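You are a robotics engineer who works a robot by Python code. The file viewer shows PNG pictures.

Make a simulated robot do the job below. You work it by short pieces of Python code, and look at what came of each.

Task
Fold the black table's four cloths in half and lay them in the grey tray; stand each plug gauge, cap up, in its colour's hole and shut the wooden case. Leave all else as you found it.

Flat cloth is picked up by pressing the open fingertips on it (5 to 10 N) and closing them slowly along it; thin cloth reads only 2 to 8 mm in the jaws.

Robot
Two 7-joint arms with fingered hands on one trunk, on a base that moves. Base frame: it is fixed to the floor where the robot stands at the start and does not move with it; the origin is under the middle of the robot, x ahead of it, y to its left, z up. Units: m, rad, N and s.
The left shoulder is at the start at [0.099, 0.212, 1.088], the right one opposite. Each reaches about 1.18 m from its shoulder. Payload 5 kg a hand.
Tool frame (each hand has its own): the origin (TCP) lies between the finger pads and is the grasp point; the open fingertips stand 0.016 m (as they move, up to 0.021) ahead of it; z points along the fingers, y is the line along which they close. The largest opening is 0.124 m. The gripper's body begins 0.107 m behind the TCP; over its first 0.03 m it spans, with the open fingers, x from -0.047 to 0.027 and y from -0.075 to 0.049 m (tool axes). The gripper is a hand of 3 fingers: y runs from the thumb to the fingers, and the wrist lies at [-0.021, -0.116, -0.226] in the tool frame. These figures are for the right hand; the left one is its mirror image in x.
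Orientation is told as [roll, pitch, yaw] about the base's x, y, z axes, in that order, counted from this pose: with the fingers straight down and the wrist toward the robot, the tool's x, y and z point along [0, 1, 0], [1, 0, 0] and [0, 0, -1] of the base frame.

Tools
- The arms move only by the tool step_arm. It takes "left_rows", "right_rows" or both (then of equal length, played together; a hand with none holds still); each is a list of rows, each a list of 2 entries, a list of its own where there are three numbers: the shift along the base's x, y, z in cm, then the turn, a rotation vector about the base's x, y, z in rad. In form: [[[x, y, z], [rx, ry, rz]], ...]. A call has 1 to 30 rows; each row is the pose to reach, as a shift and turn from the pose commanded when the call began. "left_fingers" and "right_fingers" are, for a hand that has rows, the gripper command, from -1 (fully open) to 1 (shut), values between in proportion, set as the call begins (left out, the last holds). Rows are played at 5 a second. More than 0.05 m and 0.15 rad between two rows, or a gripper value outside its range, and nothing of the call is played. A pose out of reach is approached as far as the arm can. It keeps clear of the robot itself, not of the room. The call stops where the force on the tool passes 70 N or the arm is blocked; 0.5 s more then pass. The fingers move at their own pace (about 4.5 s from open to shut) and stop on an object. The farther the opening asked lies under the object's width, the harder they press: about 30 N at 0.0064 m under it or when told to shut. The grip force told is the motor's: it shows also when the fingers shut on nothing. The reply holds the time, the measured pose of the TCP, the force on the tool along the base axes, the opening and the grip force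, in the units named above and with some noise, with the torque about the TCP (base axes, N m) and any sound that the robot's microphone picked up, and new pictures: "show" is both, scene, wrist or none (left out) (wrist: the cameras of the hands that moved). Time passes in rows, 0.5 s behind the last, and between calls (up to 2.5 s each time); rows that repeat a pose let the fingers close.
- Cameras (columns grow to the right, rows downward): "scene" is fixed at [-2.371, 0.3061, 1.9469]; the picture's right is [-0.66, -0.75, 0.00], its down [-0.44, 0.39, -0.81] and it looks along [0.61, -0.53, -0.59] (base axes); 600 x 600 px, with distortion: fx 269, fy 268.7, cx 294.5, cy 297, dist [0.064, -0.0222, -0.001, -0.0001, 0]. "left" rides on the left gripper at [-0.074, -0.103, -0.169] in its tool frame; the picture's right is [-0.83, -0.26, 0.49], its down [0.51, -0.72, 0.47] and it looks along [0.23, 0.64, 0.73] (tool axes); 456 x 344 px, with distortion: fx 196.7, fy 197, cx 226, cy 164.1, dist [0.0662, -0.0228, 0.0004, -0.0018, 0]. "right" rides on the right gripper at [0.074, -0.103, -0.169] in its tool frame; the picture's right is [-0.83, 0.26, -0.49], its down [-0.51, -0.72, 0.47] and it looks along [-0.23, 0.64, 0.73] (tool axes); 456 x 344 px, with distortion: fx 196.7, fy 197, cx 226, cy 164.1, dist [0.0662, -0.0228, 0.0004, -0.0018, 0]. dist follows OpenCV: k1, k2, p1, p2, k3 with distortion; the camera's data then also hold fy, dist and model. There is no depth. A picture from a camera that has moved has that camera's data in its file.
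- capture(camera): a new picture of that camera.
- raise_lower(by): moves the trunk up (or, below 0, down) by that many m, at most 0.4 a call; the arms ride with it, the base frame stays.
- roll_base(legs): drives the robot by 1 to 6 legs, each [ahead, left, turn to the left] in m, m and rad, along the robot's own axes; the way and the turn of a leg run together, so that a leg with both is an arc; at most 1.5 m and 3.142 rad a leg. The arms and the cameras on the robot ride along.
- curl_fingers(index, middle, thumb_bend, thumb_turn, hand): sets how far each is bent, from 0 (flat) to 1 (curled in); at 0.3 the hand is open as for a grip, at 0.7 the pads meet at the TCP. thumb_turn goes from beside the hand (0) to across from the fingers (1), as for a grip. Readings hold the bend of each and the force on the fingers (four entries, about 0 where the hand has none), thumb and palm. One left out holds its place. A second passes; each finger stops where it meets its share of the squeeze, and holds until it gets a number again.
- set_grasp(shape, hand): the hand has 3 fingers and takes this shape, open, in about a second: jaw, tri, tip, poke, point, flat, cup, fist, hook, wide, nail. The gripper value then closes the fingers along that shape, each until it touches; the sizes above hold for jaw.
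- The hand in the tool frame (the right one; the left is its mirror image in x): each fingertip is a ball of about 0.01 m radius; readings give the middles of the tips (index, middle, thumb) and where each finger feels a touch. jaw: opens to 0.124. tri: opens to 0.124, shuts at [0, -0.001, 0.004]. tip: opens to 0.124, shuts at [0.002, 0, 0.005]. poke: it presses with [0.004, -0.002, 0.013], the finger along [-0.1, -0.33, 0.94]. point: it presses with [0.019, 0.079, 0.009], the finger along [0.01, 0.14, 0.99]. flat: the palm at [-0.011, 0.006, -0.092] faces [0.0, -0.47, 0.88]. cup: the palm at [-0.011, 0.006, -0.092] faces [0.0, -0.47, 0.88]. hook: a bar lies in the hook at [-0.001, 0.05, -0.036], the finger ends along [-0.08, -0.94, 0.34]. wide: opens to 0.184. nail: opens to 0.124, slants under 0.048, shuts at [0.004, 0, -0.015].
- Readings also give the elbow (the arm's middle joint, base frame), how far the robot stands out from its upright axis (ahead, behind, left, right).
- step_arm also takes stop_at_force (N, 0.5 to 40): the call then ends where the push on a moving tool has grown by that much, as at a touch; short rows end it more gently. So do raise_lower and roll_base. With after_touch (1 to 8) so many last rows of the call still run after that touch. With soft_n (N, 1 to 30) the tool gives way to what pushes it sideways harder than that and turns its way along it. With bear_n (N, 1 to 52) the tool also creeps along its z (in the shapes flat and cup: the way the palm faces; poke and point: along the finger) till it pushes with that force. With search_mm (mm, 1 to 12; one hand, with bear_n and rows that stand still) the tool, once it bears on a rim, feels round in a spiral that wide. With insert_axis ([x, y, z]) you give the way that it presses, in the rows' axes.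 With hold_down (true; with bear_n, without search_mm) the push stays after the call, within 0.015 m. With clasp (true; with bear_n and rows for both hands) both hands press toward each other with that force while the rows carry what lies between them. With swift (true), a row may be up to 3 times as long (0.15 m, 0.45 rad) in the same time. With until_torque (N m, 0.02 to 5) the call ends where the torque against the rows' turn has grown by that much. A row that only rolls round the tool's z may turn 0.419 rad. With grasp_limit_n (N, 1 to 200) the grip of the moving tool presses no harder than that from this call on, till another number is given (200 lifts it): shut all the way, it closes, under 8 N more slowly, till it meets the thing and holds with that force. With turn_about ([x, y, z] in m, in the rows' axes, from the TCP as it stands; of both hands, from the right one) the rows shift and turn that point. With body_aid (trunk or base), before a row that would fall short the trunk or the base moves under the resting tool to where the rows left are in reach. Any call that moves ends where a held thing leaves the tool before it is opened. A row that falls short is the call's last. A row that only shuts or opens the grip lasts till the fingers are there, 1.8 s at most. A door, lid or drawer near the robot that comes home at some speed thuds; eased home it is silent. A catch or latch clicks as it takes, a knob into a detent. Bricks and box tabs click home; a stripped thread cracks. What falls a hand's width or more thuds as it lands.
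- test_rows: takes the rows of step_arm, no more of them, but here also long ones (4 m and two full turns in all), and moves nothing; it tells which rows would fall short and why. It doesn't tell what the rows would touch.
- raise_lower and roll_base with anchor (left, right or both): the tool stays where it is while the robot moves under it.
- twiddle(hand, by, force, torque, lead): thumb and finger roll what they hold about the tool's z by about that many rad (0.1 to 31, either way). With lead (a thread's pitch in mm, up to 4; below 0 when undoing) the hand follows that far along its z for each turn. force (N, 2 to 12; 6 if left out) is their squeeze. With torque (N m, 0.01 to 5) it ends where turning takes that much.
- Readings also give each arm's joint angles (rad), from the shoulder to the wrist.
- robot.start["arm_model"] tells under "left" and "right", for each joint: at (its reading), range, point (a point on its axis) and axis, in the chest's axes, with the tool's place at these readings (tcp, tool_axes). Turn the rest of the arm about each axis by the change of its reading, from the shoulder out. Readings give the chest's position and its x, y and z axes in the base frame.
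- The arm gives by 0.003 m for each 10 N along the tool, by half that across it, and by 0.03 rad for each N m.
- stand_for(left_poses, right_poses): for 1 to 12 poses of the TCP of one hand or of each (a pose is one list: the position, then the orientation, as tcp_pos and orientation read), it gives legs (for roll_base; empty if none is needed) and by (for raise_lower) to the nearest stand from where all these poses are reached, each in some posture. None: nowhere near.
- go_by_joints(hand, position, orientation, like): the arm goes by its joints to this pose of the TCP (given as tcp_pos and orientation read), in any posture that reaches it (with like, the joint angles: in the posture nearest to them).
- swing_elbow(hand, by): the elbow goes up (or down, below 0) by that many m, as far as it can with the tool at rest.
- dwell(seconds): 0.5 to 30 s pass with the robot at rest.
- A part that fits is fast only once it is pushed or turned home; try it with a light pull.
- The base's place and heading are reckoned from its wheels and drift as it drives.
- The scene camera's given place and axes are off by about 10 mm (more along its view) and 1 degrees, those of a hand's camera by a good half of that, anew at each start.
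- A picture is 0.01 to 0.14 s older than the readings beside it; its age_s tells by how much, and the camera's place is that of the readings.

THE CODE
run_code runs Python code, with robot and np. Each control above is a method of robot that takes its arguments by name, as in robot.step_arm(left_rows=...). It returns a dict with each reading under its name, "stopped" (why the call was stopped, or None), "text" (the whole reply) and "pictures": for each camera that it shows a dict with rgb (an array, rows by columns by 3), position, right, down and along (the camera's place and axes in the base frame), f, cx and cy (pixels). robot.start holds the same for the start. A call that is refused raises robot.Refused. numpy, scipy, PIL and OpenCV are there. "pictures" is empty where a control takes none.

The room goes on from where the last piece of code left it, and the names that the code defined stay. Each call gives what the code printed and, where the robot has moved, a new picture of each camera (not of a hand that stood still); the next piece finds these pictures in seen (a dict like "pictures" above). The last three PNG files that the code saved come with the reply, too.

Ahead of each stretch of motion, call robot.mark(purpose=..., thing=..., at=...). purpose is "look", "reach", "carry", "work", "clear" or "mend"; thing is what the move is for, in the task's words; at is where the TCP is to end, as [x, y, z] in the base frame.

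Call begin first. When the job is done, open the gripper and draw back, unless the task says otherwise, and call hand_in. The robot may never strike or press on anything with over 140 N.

Request:
begin()

```text
The code runs in /workdir/runs/start0.
t: 0.0
left_tcp_pos: [0.5244, 0.4243, 1.0637]
left_orientation: [-0.002, -0.007, 0.004]
left_ft_force: [0.0, 0.0, 0.0]
left_moment: [0.0, 0.0, 0.0]
left_finger_gap: 0.1235
left_gripper_force: 0.1
left_shape: jaw
left_bend: [0.3, 0.3, 0.3, 0.97]
left_finger forces: [0.0, 0.0, 0.0, 0.1, 0.0, 0.0]
left_fingertips: [[-0.0095, 0.0711, 0.0034], [0.0158, 0.0712, 0.0051], [0.0004, -0.072, 0.0022]]
left_joint angles: [0.782, 1.401, 0.511, 2.316, 1.464, -1.676, 0.661]
left_elbow: [0.1391, 0.6862, 1.0302]
right_tcp_pos: [0.6843, -0.1254, 1.019]
right_orientation: [-0.002, -0.003, -0.009]
right_ft_force: [0.0, 0.0, 0.0]
right_moment: [0.0, 0.0, 0.0]
right_finger_gap: 0.1237
right_gripper_force: 0.1
right_shape: jaw
right_bend: [0.3, 0.3, 0.3, 0.97]
right_finger forces: [0.0, 0.1, 0.1, 0.1, 0.0, 0.1]
right_fingertips: [[0.0086, 0.0706, 0.0036], [-0.0162, 0.0719, 0.0055], [-0.0007, -0.0718, 0.0028]]
right_joint angles: [2.169, 0.831, -1.157, 2.159, 1.136, -1.719, 1.206]
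right_elbow: [0.445, -0.5429, 1.0921]
trunk travel left (down, up): [-0.277, 0.286]
robot x, y, heading: [0.0026, 0.0007, -0.003]
stands out: [0.78, 0.3, 0.77, 0.63]
chest position: [0.0825, 0.0001, 1.1001]
chest axes: [[0.8085, -0.0001, -0.5886], [0.0001, 1.0, 0.0], [0.5886, 0.0, 0.8085]]
at 0 s; pictures: scene, right, left
```

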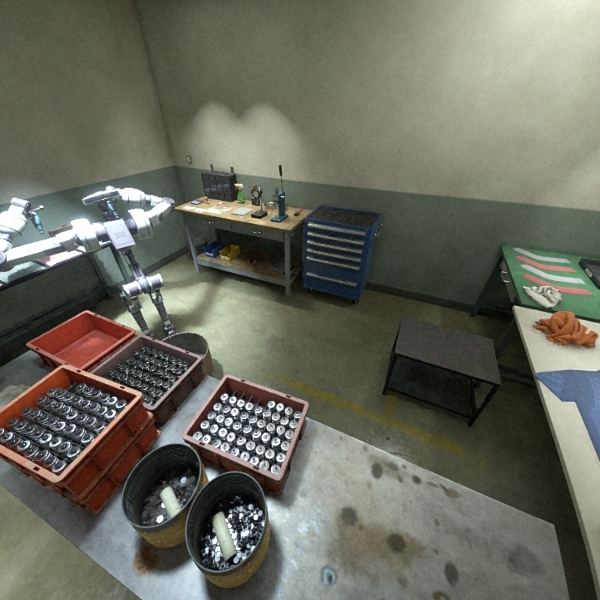

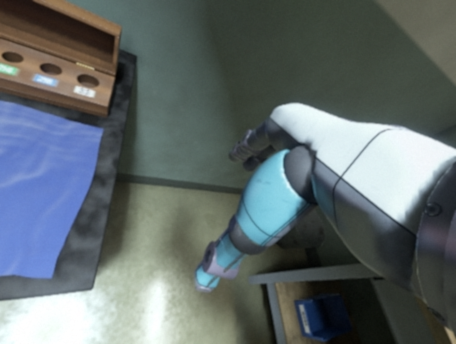

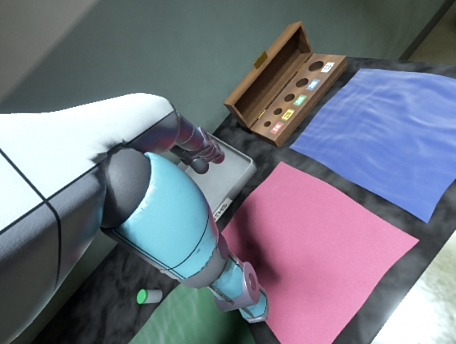

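```python
import cv2, json, os
from PIL import Image
print(robot.start.keys())
P=robot.start['pictures']
for k,v in P.items():
    print(k,{a:b for a,b in v.items() if a!='rgb'})
print(robot.start['arm_model'])
def save(name,rgb,s=3,box=None):
    im=Image.fromarray(np.asarray(rgb).astype(np.uint8))
    if box: im=im.crop(box)
    im=im.resize((int(im.width*s),int(im.height*s)),Image.LANCZOS); im.save(name)
save('a.png',P['scene']['rgb'],5,(0,150,220,370))
save('b.png',P['left']['rgb'],3)
save('c.png',P['right']['rgb'],3)
print(os.getcwd())
```

```text
dict_keys(['stopped', 'text', 't', 'left_tcp_pos', 'left_orientation', 'left_ft_force', 'left_moment', 'left_finger_gap', 'left_gripper_force', 'left_shape', 'left_bend', 'left_finger forces', 'left_fingertips', 'left_joint angles', 'left_elbow', 'right_tcp_pos', 'right_orientation', 'right_ft_force', 'right_moment', 'right_finger_gap', 'right_gripper_force', 'right_shape', 'right_bend', 'right_finger forces', 'right_fingertips', 'right_joint angles', 'right_elbow', 'trunk travel left (down, up)', 'robot x, y, heading', 'stands out', 'chest position', 'chest axes', 'pictures', 'arm_model'])
scene {'position': array([-2.371 ,  0.3061,  1.9469]), 'right': array([-0.6615, -0.75  ,  0.    ]), 'down': array([-0.4414,  0.3893, -0.8084]), 'along': array([ 0.6063, -0.5348, -0.5886]), 'f': 269.0, 'cx': 294.5, 'cy': 297.0, 'fy': 268.7, 'dist': array([ 0.064 , -0.0222, -0.001 , -0.0001,  0.    ]), 'model': 'radial', 'age_s': 0.078}
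right {'position': array([ 0.5809, -0.0499,  1.187 ]), 'right': array([ 0.2526, -0.8317,  0.4945]), 'down': array([-0.7241, -0.5015, -0.4734]), 'along': array([ 0.6418, -0.2384, -0.7288]), 'f': 196.7, 'cx': 226.0, 'cy': 164.1, 'fy': 197.0, 'dist': array([ 0.0662, -0.0228,  0.0004, -0.0018,  0.    ]), 'model': 'radial', 'age_s': 0.049}
left {'position': array([0.4208, 0.3511, 1.2323]), 'right': array([-0.2556, -0.832 , -0.4923]), 'down': array([-0.7203,  0.5036, -0.477 ]), 'along': array([ 0.6448,  0.2327, -0.7281]), 'f': 196.7, 'cx': 226.0, 'cy': 164.1, 'fy': 197.0, 'dist': array([ 0.0662, -0.0228,  0.0004, -0.0018,  0.    ]), 'model': 'radial', 'age_s': 0.022}
{'left': {'at': [0.78103, 1.40115, 0.51191, 2.31658, 1.46451, -1.67587, 0.66183], 'range': [[-1.15192, 2.96706], [-0.40143, 2.56563], [-2.56563, 2.56563], [0.03491, 2.51327], [-2.86234, 2.86234], [-2.00713, 2.00713], [-3.00197, 3.00197]], 'point': [[0.02, 0.1279, 0.0], [0.02, 0.2117, 0.0], [0.0371, 0.3532, -0.0172], [0.0869, 0.6862, -0.023], [0.1144, 0.6283, 0.108], [0.1518, 0.4457, 0.3434], [0.2045, 0.4457, 0.3277]], 'axis': [[0.0, -1.0, 0.0], [0.7101, 0.0, 0.7041], [-0.1188, -0.9857, 0.1199], [0.9528, -0.1472, -0.2654], [-0.1245, 0.6081, -0.7841], [-0.1741, -0.7913, -0.5861], [-0.9584, -0.0006, 0.2855]], 'slides': [False, False, False, False, False, False, False], 'tcp': [0.3789, 0.4243, 0.2307], 'tool_axes': [[-0.0017, 1.0, -0.0036], [0.8048, 0.0035, 0.5936], [0.5936, -0.0019, -0.8048]]}, 'right': {'at': [2.1691, 0.83165, -1.15663, 2.15845, 1.13534, -1.71845, 1.20637], 'range': [[-1.15192, 2.96706], [-0.40143, 2.56563], [-2.56563, 2.56563], [0.03491, 2.51327], [-2.86234, 2.86234], [-2.00713, 2.00713], [-3.00197, 3.00197]], 'point': [[0.02, -0.128, 0.0], [0.02, -0.2117, 0.0], [0.0999, -0.3178, 0.0545], [0.2982,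 -0.5431, 0.2072], [0.317, -0.4225, 0.2869], [0.3073, -0.1453, 0.402], [0.36, -0.1457, 0.3862]], 'axis': [[0.0, -1.0, 0.0], [0.5633, 0.0, -0.8263], [0.5566, -0.739, 0.3795], [-0.7614, -0.2711, 0.5889], [-0.032, 0.923, 0.3834], [0.2659, -0.3619, 0.8935], [0.9577, -0.0066, -0.2878]], 'slides': [False, False, False, False, False, False, False], 'tcp': [0.5343, -0.1254, 0.2888], 'tool_axes': [[0.0081, 1.0, 0.0038], [0.8061, -0.0088, 0.5917], [0.5917, -0.0017, -0.8062]]}}
/workdir/runs/start0
at 0 s; pictures: a.png, b.png, c.png
```

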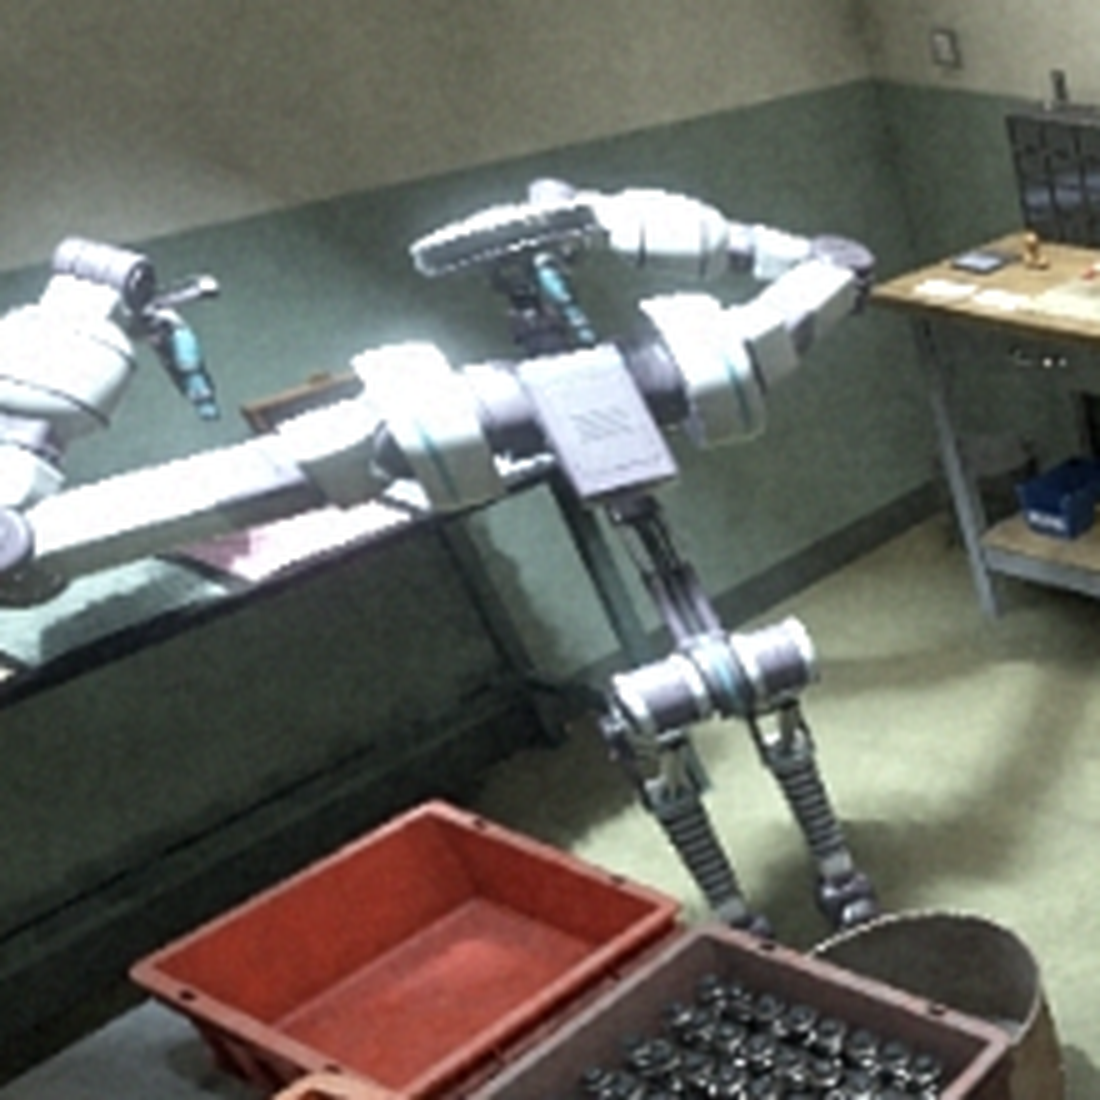

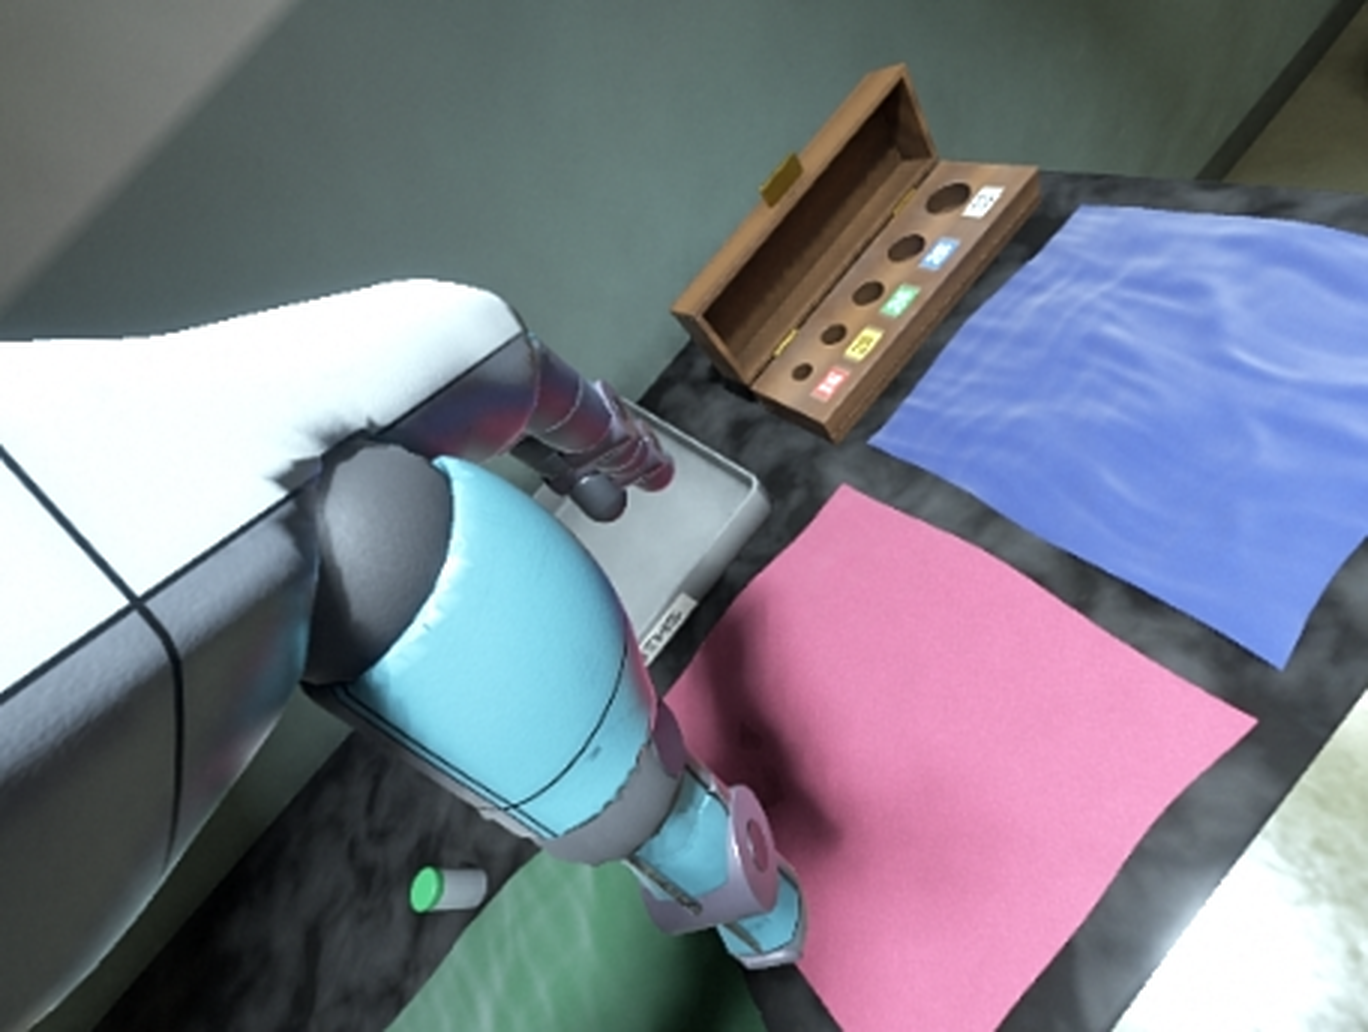

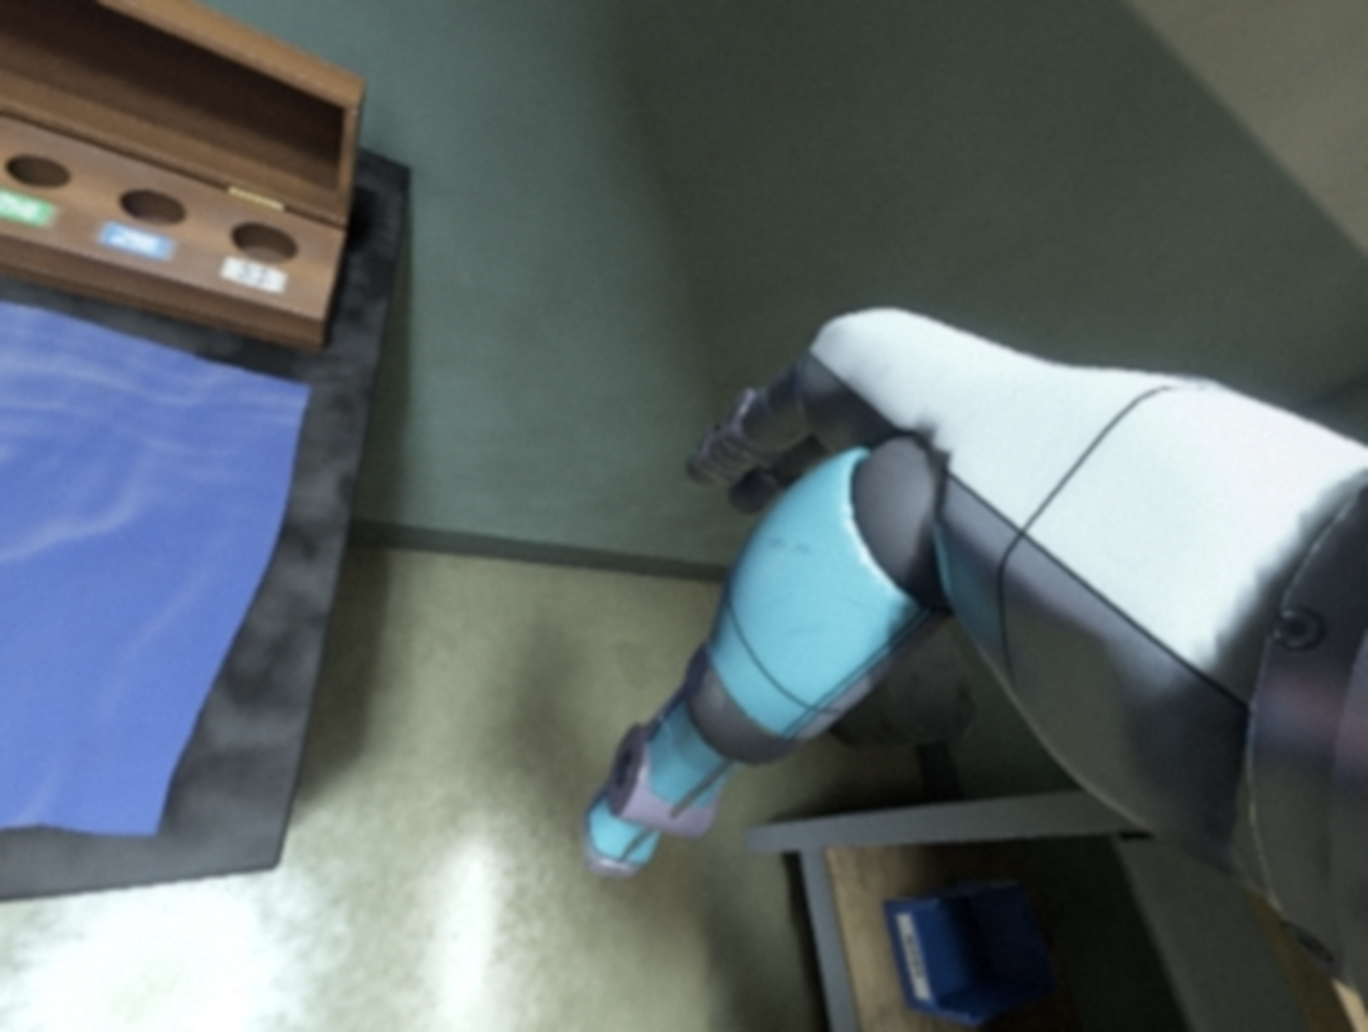

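```python
from scipy.spatial.transform import Rotation as Rot
def Kof(c): return np.array([[c['f'],0,c['cx']],[0,c.get('fy',c['f']),c['cy']],[0,0,1.]])
def Rof(c):
    R=np.array([c['right'],c['down'],c['along']],float)
    U,S,V=np.linalg.svd(R); return U@V
def ray(c,uv):
    p=cv2.undistortPointsIter(np.array([[uv]],float),Kof(c),np.array(c['dist']),None,None,(3,50,1e-9))[0,0]
    d=Rof(c).T@np.array([p[0],p[1],1.]); return np.array(c['position'],float),d/np.linalg.norm(d)
def onz(c,uv,z):
    o,d=ray(c,uv); return o+d*(z-o[2])/d[2]
def proj(c,X):
    X=np.atleast_2d(np.asarray(X,float)); q=(X-c['position'])@Rof(c).T
    x=q[:,0]/q[:,2]; y=q[:,1]/q[:,2]; k1,k2,p1,p2,k3=c['dist']; r2=x*x+y*y
    f=1+k1*r2+k2*r2**2+k3*r2**3
    u=c['f']*(x*f+2*p1*x*y+p2*(r2+2*x*x))+c['cx']; v=c.get('fy',c['f'])*(y*f+p1*(r2+2*y*y)+2*p2*x*y)+c['cy']
    bad=(q[:,2]<=0.01)|(r2>3.2)
    u[bad]=-1e4; v[bad]=-1e4
    return np.stack([u,v],1)
def tri(obs):
    A=np.zeros((3,3)); b=np.zeros(3)
    rs=[ray(c,uv) for c,uv in obs]
    for o,d in rs:
        M=np.eye(3)-np.outer(d,d); A+=M; b+=M@o
    X=np.linalg.solve(A,b)
    return X,[float(np.linalg.norm(np.cross(X-o,d))) for o,d in rs]
def ortho(c,z,xr,yr,res=0.001,grid=0.05,name=None):
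    # picture: up = +x, left = +y
    xs=np.arange(xr[1],xr[0],-res); ys=np.arange(yr[1],yr[0],-res)
    X,Y=np.meshgrid(xs,ys,indexing='ij')
    uv=proj(c,np.stack([X.ravel(),Y.ravel(),np.full(X.size,z)],1)).reshape(X.shape+(2,)).astype(np.float32)
    im=cv2.remap(np.ascontiguousarray(c['rgb']).astype(np.uint8),uv[...,0],uv[...,1],cv2.INTER_CUBIC)
    if grid:
        ov=im.copy()
        for x in np.arange(np.ceil(xr[0]/grid)*grid,xr[1],grid):
            r=int(round((xr[1]-x)/res)); cv2.line(ov,(0,r),(im.shape[1],r),(255,255,0),1)
        for y in np.arange(np.ceil(yr[0]/grid)*grid,yr[1],grid):
            r=int(round((yr[1]-y)/res)); cv2.line(ov,(r,0),(r,im.shape[0]),(255,255,0),1)
        im=cv2.addWeighted(ov,0.3,im,0.7,0)
        for x in np.arange(np.ceil(xr[0]/grid)*grid,xr[1],grid):
            r=int(round((xr[1]-x)/res)); cv2.putText(im,'%.2f'%x,(2,r-2),0,0.4,(255,255,0),1)
        for y in np.arange(np.ceil(yr[0]/grid)*grid,yr[1],grid):
            r=int(round((yr[1]-y)/res)); cv2.putText(im,'%.2f'%y,(r+2,12),0,0.4,(255,255,0),1)
    if name: Image.fromarray(im).save(name)
    return im
L0,R0,S0=P['left'],P['right'],P['scene']
for n,a,b in [('blue far right',(1082,206),(309,384)),('white hole',(948,198),(265,242)),('blue hole',(905,247),(153,206)),('green hole',(868,293),(38,171)),('lid corner',(903,65),(364,79)),('case front top corner',(1038,167),(326,320))]:
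    f=lambda p:((p[0]+.5)/3-.5,(p[1]+.5)/3-.5)
    print(n,tri([(L0,f(a)),(R0,f(b))]))
```

```text
blue far right (array([0.81123022, 0.08428644, 0.83477481]), [2.9154158113191924e-05, 2.9154158113107275e-05])
white hole (array([0.87406326, 0.15165428, 0.86078771]), [0.0035790753703995597, 0.003579075370399171])
blue hole (array([0.8554212 , 0.20145633, 0.85804941]), [0.003340295159410532, 0.0033402951594101843])
green hole (array([0.83754865, 0.24680484, 0.8542989 ]), [0.002367262230574355, 0.0023672622305743697])
lid corner (array([0.94125434, 0.13985951, 0.94904906]), [0.0003551825950793063, 0.0003551825950797124])
case front top corner (array([0.8430831 , 0.09510127, 0.86211529]), [0.0028482760610081125, 0.002848276061008104])
at 0 s; pictures: none, as the robot has not moved
```

```python
ortho(L0,0.825,(0.25,1.15),(-0.05,1.25),name='a.png')
ortho(R0,0.825,(0.25,1.15),(-0.05,0.65),name='b.png')
ortho(S0,0.825,(0.1,1.3),(-0.1,1.7),res=0.0015,grid=0.1,name='c.png');
```

```text
at 0 s; pictures: a.png, b.png, c.png
```

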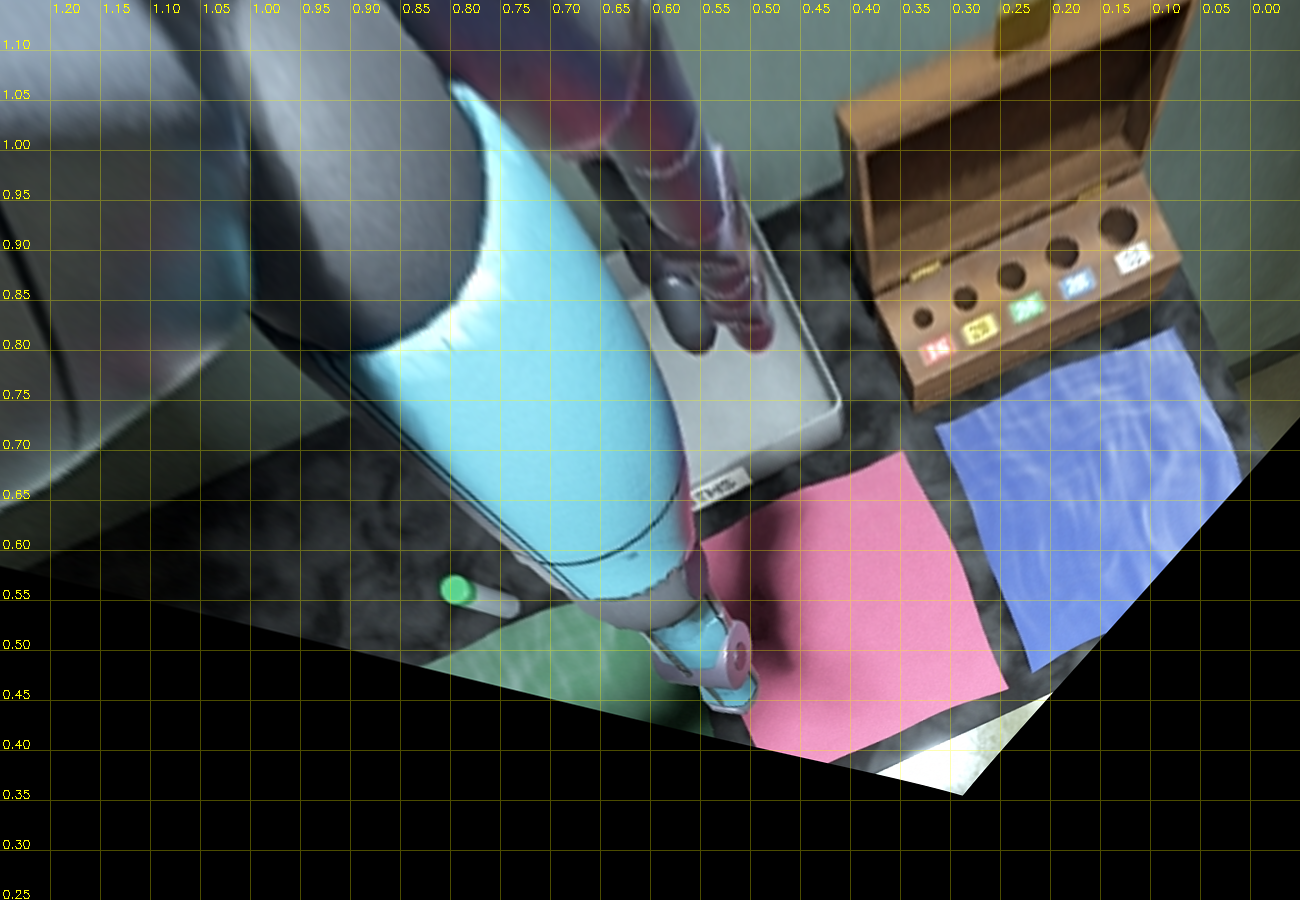

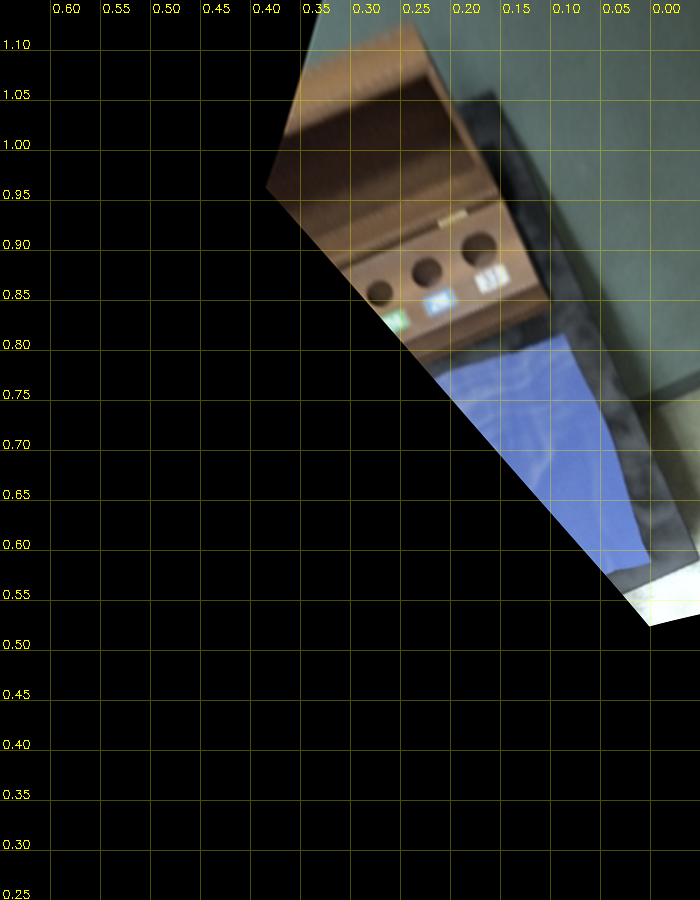

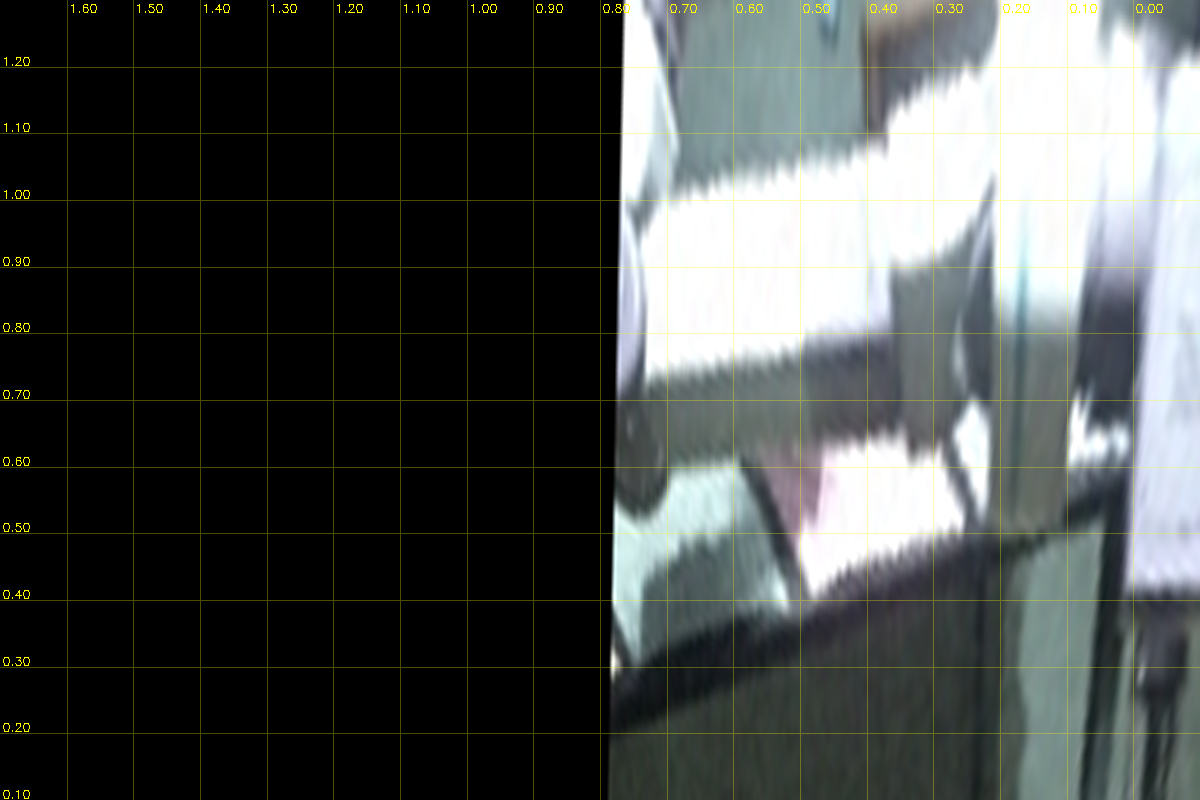

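```python
def cap(cam,n=1):
    ims=[]
    for i in range(n):
        r=robot.capture(camera=cam); c=r['pictures'][cam]; ims.append(c['rgb'].astype(float))
    c=dict(c); c['rgb']=np.clip(np.mean(ims,0)+.5,0,255).astype(np.uint8); return c
r=robot.capture(camera='scene'); print(r.keys(), r.get('t'))
S=cap('scene',4)
save('a.png',S['rgb'],6,(165,150,390,310))
save('b.png',S['rgb'],5,(370,220,600,440))
save('c.png',S['rgb'],2)
print(robot.capture(camera='scene').get('t'))
```

```text
dict_keys(['stopped', 'text', 'taken', 'pictures']) None
None
at 0 s; pictures: a.png, b.png, c.png
```

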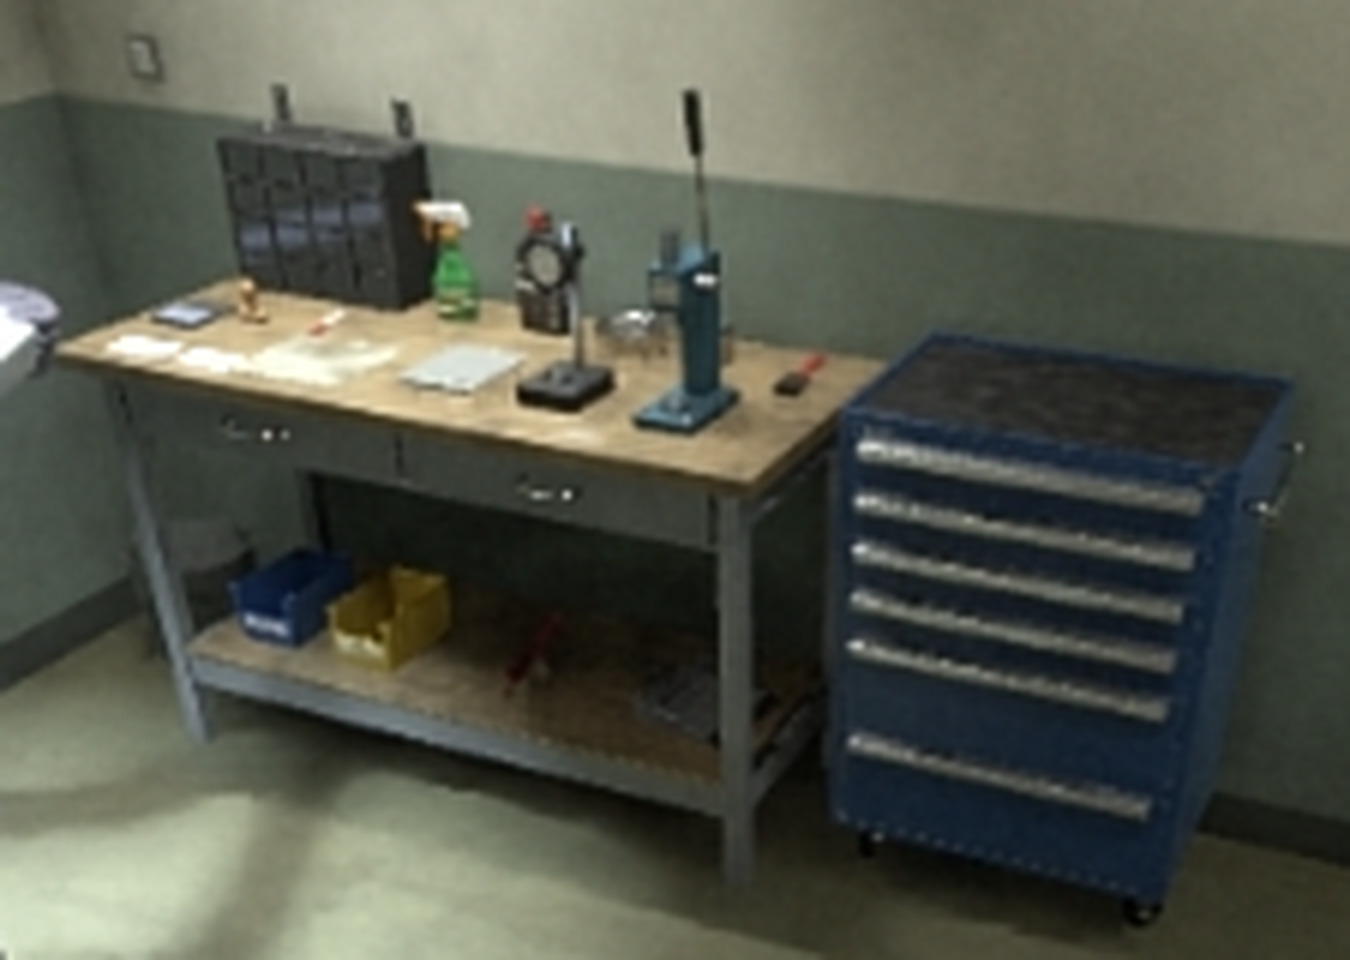

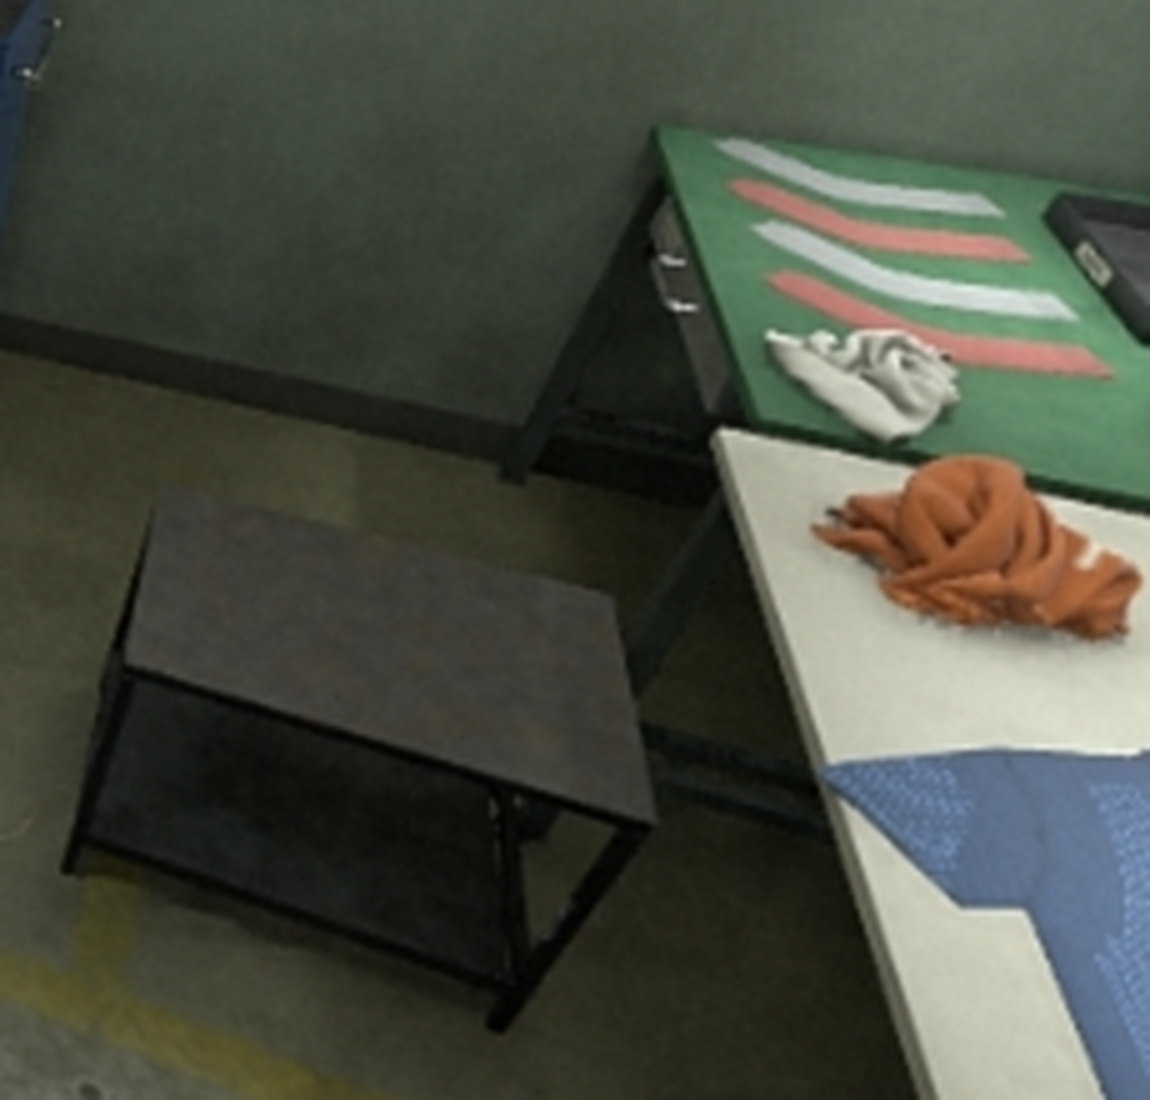

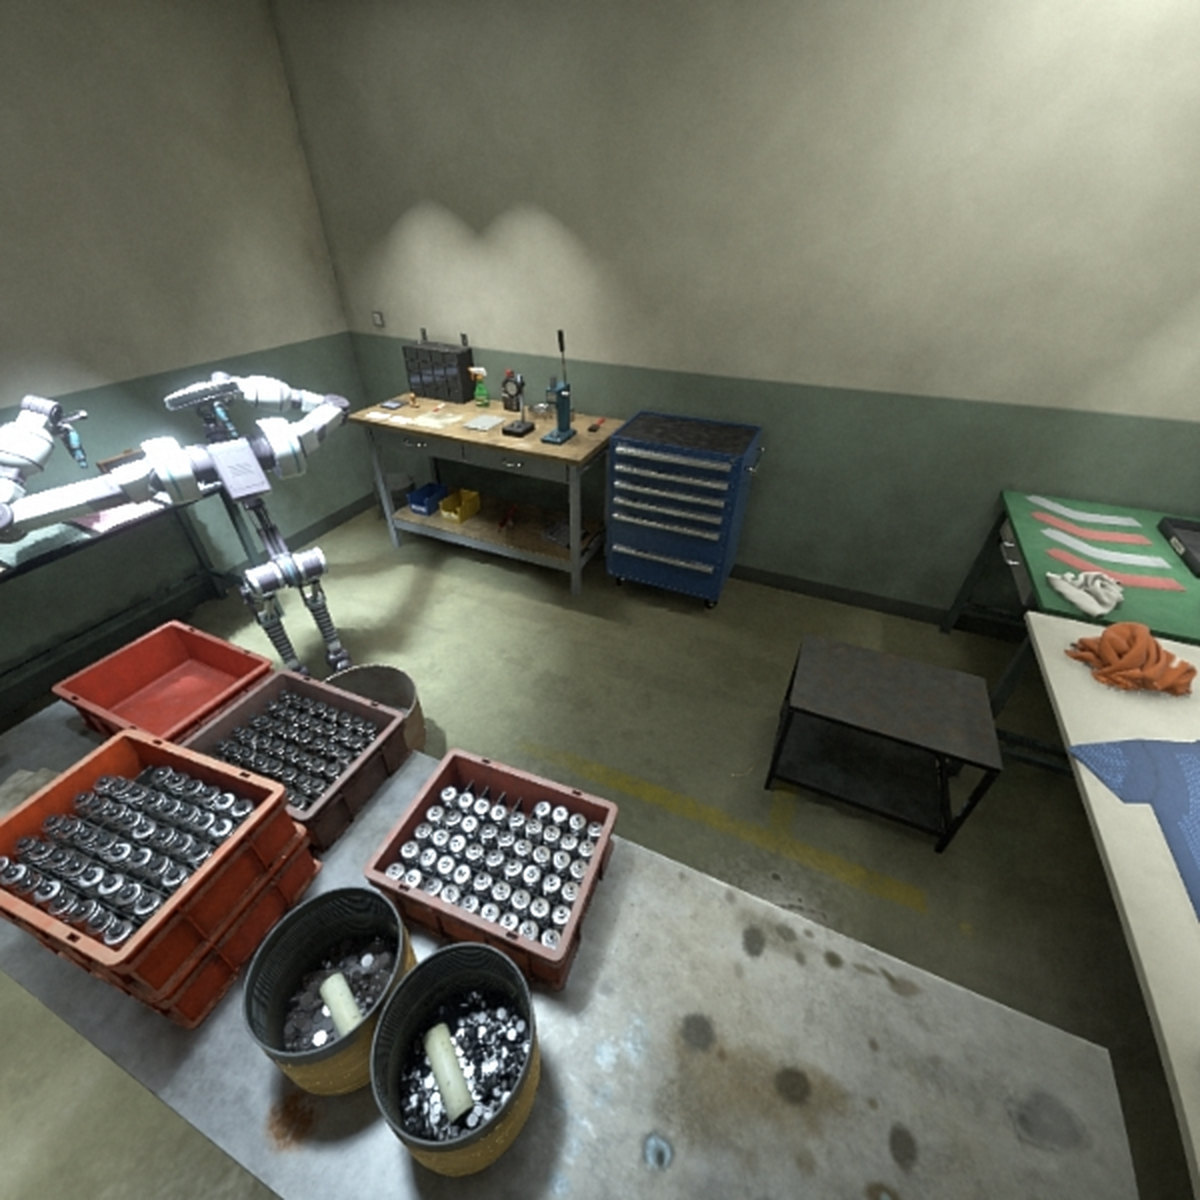

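```python
RREF=np.array([[0,1,0],[1,0,0],[0,0,-1.]]).T
def Rori(o): return Rot.from_euler('xyz',o).as_matrix()@RREF
def oriR(R): return Rot.from_matrix(R@RREF.T).as_euler('xyz')
ST=dict(robot.start)
def upd(r):
    global ST
    ST.update({k:v for k,v in r.items() if k not in('pictures',)}); return r
def pose(h): return np.array(ST[h+'_tcp_pos'],float),Rori(ST[h+'_orientation'])
def row(p0,R0,p,R): return [list(map(float,(np.array(p)-p0)*100)),list(map(float,Rot.from_matrix(R@R0.T).as_rotvec()))]
def test(**k):
    a={}
    for h,w in k.items():
        p0,R0=pose(h); a[h+'_rows']=[row(p0,R0,p,R) for p,R in w]
    r=robot.test_rows(**a); return r['text']
# table edge direction
z=0.83
f=lambda p:((p[0]+.5)/3-.5,(p[1]+.5)/3-.5)
for n,c,p in [('L edge1',L0,(1366,680)),('L edge2',L0,(1112,1030)),('R edge1',R0,(0,899)),('R corner',R0,(278,867)),('R far corner',R0,(411,169)),('L right edge1',L0,(1045,172)),('L right edge2',L0,(1366,195)),('L back1',L0,(690,340)),('L back2',L0,(95,1030))]:
    print(n,onz(c,f(p),z).round(3))
for ur,vr in [(0.0,0.05),(0.1,0.05)]:
  for sp in (0.09,0.1):
    W=lambda s:[((0.65-ur,-0.13-vr+s*sp,0.95),Rori([0,0,0])),((0.65-ur,-0.13-vr+s*sp,0.845),Rori([0,0,0])),((0.65-ur,-0.13-vr+s*sp,1.05),Rori([0,0,0])),((0.97-ur,0.25-vr+s*sp,1.03),Rori([0,-0.2,0])),((0.85-ur,0.25-vr+s*sp,0.86),Rori([0,-0.6,0]))]
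    print(ur,vr,sp,test(left=W(1),right=W(-1)))
```

```text
L edge1 [0.461 0.197 0.83 ]
L edge2 [0.377 0.374 0.83 ]
R edge1 [0.557 0.028 0.83 ]
R corner [ 0.591 -0.05   0.83 ]
R far corner [1.053 0.154 0.83 ]
L right edge1 [0.874 0.073 0.83 ]
L right edge2 [ 0.693 -0.01   0.83 ]
L back1 [0.962 0.408 0.83 ]
L back2 [0.577 1.211 0.83 ]
0.0 0.05 0.09 left hand would fall short: row 1, 2, 3, 4 (row 1: joint 2 at its end (1 is at the shoulder); short by 0.074 m and 0.0 rad; another posture of the arm reaches the last pose; with body_aid the robot looks for a place from which the rows are in reach)
left fingertips at the last pose, as now bent (base frame): [[0.911, 0.281, 0.897], [0.912, 0.306, 0.896], [0.792, 0.29, 0.818]]
right fingertips at the last pose, as now bent (base frame): [[0.911, 0.119, 0.897], [0.912, 0.094, 0.897], [0.792, 0.11, 0.818]]
0.0 0.05 0.1 left hand would fall short: row 1, 2, 3, 4 (row 1: joint 2 at its end (1 is at the shoulder); short by 0.064 m and 0.0 rad; another posture of the arm reaches the last pose; with body_aid the robot looks for a place from which the rows are in reach)
left fingertips at the last pose, as now bent (base frame): [[0.911, 0.291, 0.897], [0.912, 0.316, 0.896], [0.792, 0.3, 0.818]]
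right fingertips at the last pose, as now bent (base frame): [[0.911, 0.109, 0.897], [0.912, 0.084, 0.897], [0.792, 0.1, 0.818]]
0.1 0.05 0.09 left hand would fall short: row 1, 2, 3, 4 (row 1: joint 2 at its end (1 is at the shoulder); short by 0.078 m and 0.0 rad; another posture of the arm reaches the last pose; with body_aid the robot looks for a place from which the rows are in reach)
right hand would fall short: row 2, 3 (row 2: joint 4 at its end (1 is at the shoulder); short by 0.094 m and 0.0 rad; another posture of the arm reaches the last pose; with body_aid the robot looks for a place from which the rows are in reach)
left fingertips at the last pose, as now bent (base frame): [[0.811, 0.281, 0.897], [0.812, 0.306, 0.896], [0.692, 0.29, 0.818]]
right fingertips at the last pose, as now bent (base frame): [[0.811, 0.119, 0.897], [0.812, 0.094, 0.897], [0.692, 0.11, 0.818]]
0.1 0.05 0.1 left hand would fall short: row 1, 2, 3, 4 (row 1: joint 2 at its end (1 is at the shoulder); short by 0.068 m and 0.0 rad; another posture of the arm reaches the last pose; with body_aid the robot looks for a place from which the rows are in reach)
right hand would fall short: row 2, 3 (row 2: joint 4 at its end (1 is at the shoulder); short by 0.082 m and 0.0 rad; another posture of the arm reaches the last pose; with body_aid the robot looks for a place from which the rows are in reach)
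left fingertips at the last pose, as now bent (base frame): [[0.811, 0.291, 0.897], [0.812, 0.316, 0.896], [0.692, 0.3, 0.818]]
right fingertips at the last pose, as now bent (base frame): [[0.811, 0.109, 0.897], [0.812, 0.084, 0.897], [0.692, 0.1, 0.818]]
at 0 s; pictures: scene
```

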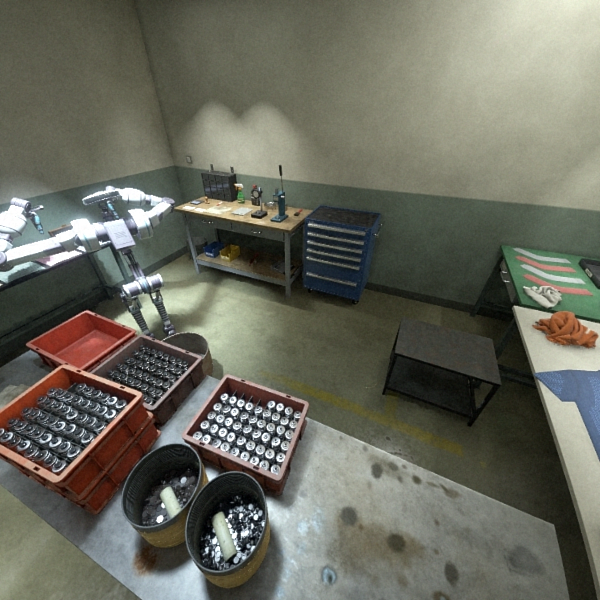

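```python
AM=robot.start['arm_model']
def fk(h,q,chest=None):
    m=AM[h]; pts=[np.array(p,float) for p in m['point']]; ax=[np.array(a,float) for a in m['axis']]
    tcp=np.array(m['tcp'],float); Rt=np.array(m['tool_axes'],float).T
    for i in range(7):
        R=Rot.from_rotvec(ax[i]/np.linalg.norm(ax[i])*(q[i]-m['at'][i])).as_matrix(); o=pts[i]
        for j in range(i+1,7): pts[j]=o+R@(pts[j]-o); ax[j]=R@ax[j]
        tcp=o+R@(tcp-o); Rt=R@Rt
    cp,ca=chest if chest else (np.array(ST['chest position']),np.array(ST['chest axes']))
    C=np.array(ca).T
    return cp+C@tcp,C@Rt,[cp+C@p for p in pts]
for h in('left','right'):
    p,R,pts=fk(h,ST[h+'_joint angles']); print(p.round(3),oriR(R).round(3),np.round(pts,3).tolist())
def short(t): return ' | '.join(l[:150] for l in t.split('\n') if 'fingertips' not in l)
for ur in (0.0,0.05):
 for dv in (-0.1,0,0.1):
    sp=0.1
    W=lambda s:[((0.65-ur,dv+s*sp,0.95),Rori([0,0,0])),((0.65-ur,dv+s*sp,0.845),Rori([0,0,0])),((0.65-ur,dv+s*sp,1.05),Rori([0,0,0])),((0.97-ur,dv+s*sp,1.03),Rori([0,-0.2,0])),((0.85-ur,dv+s*sp,0.86),Rori([0,-0.6,0]))]
    print(ur,dv,short(test(left=W(1),right=W(-1))))
```

```text
[0.525 0.425 1.064] [-0.002 -0.006  0.003] [[0.099, 0.128, 1.088], [0.099, 0.212, 1.088], [0.102, 0.353, 1.064], [0.139, 0.686, 1.03], [0.239, 0.628, 1.12], [0.408, 0.446, 1.288], [0.441, 0.446, 1.245]]
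[ 0.684 -0.125  1.019] [-0.003 -0.003 -0.008] [[0.099, -0.128, 1.088], [0.099, -0.212, 1.088], [0.195, -0.318, 1.085], [0.446, -0.543, 1.092], [0.508, -0.422, 1.145], [0.567, -0.145, 1.244], [0.601, -0.145, 1.2]]
0.0 -0.1 left hand would fall short: row 4, 5 (row 4: joint 2 at its end (1 is at the shoulder); short by 0.216 m and 0.14 rad; another posture of the arm reac
0.0 0 left hand would fall short: row 4 (row 4: joint 2 at its end (1 is at the shoulder); short by 0.004 m and 0.0 rad; another posture of the arm reaches 
0.0 0.1 every row is in reach
0.05 -0.1 left hand would fall short: row 4, 5 (row 4: joint 2 at its end (1 is at the shoulder); short by 0.154 m and 0.105 rad; another posture of the arm rea
0.05 0 every row is in reach
0.05 0.1 every row is in reach
at 0 s; pictures: scene
```

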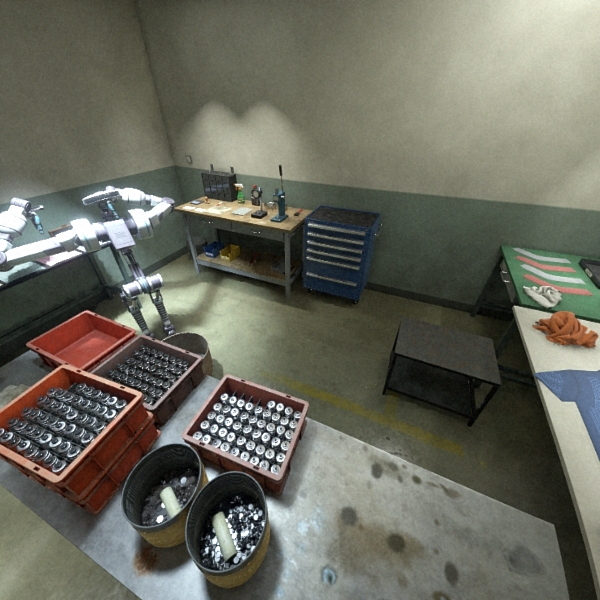

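```python
TH=np.radians(25.0)
def Rz(a): return Rot.from_euler('z',a).as_matrix()
def T2B(p): return Rz(TH)@np.array(p,float)
def B2T(p): return Rz(-TH)@np.array(p,float)
def RT(roll=0,pitch=0,yaw=0): return Rz(TH)@Rori([roll,pitch,yaw])
def camT(c):
    d=dict(c)
    for k in('position','right','down','along'): d[k]=B2T(c[k])
    return d
def show(r,keys=None):
    upd(r)
    print('t',r.get('t'),'stopped:',r['stopped'])
    for h in('left','right'):
        if h+'_tcp_pos' in r:
            p,R=pose(h)
            print(h,'T',B2T(p).round(4),'ori',oriR(Rz(-TH)@R).round(3),'F',B2T(r[h+'_ft_force']).round(1),'gap',r[h+'_finger_gap'],'grip',r[h+'_gripper_force'],'ff',r[h+'_finger forces'],'elbow',B2T(r[h+'_elbow']).round(2))
    b=ST['robot x, y, heading']; print('base T',B2T([b[0],b[1],0])[:2].round(3),round(b[2]-TH,4))
    for l in r['text'].split('\n'):
        if not any(l.startswith(k) for k in('t:','left_','right_','trunk travel','robot x','stands out','chest ')): print('  >',l)
robot.mark(purpose='reach',thing='blue cloth',at=list(map(float,T2B([0.68,-0.07,1.02]))))
r=robot.roll_base(legs=[[-0.012,0.049,float(TH+0.003)]]); show(r)
L1=camT(cap('left',3)); R1=camT(cap('right',3))
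ortho(L1,0.83,(0.45,1.15),(-0.35,1.0),name='a.png'); ortho(R1,0.83,(0.45,1.15),(-0.35,0.7),name='b.png');
```

```text
t 1.8 stopped: None
left T [0.5208 0.4766 1.0636] ori [-0.002 -0.007  0.011] F [-0.1  0.  -0.2] gap 0.1237 grip 0.0 ff [0.0, 0.0, 0.0, 0.0, 0.0, 0.0] elbow [0.13 0.74 1.03]
right T [ 0.6843 -0.072   1.0186] ori [-0.002 -0.003 -0.001] F [ 0.2  0.1 -0.5] gap 0.1237 grip 0.2 ff [0.0, 0.1, 0.0, 0.1, 0.1, 0.0] elbow [ 0.45 -0.49  1.09]
base T [-0.003  0.048] 0.0087
at 2 s; pictures: scene, right, left, a.png, b.png
```

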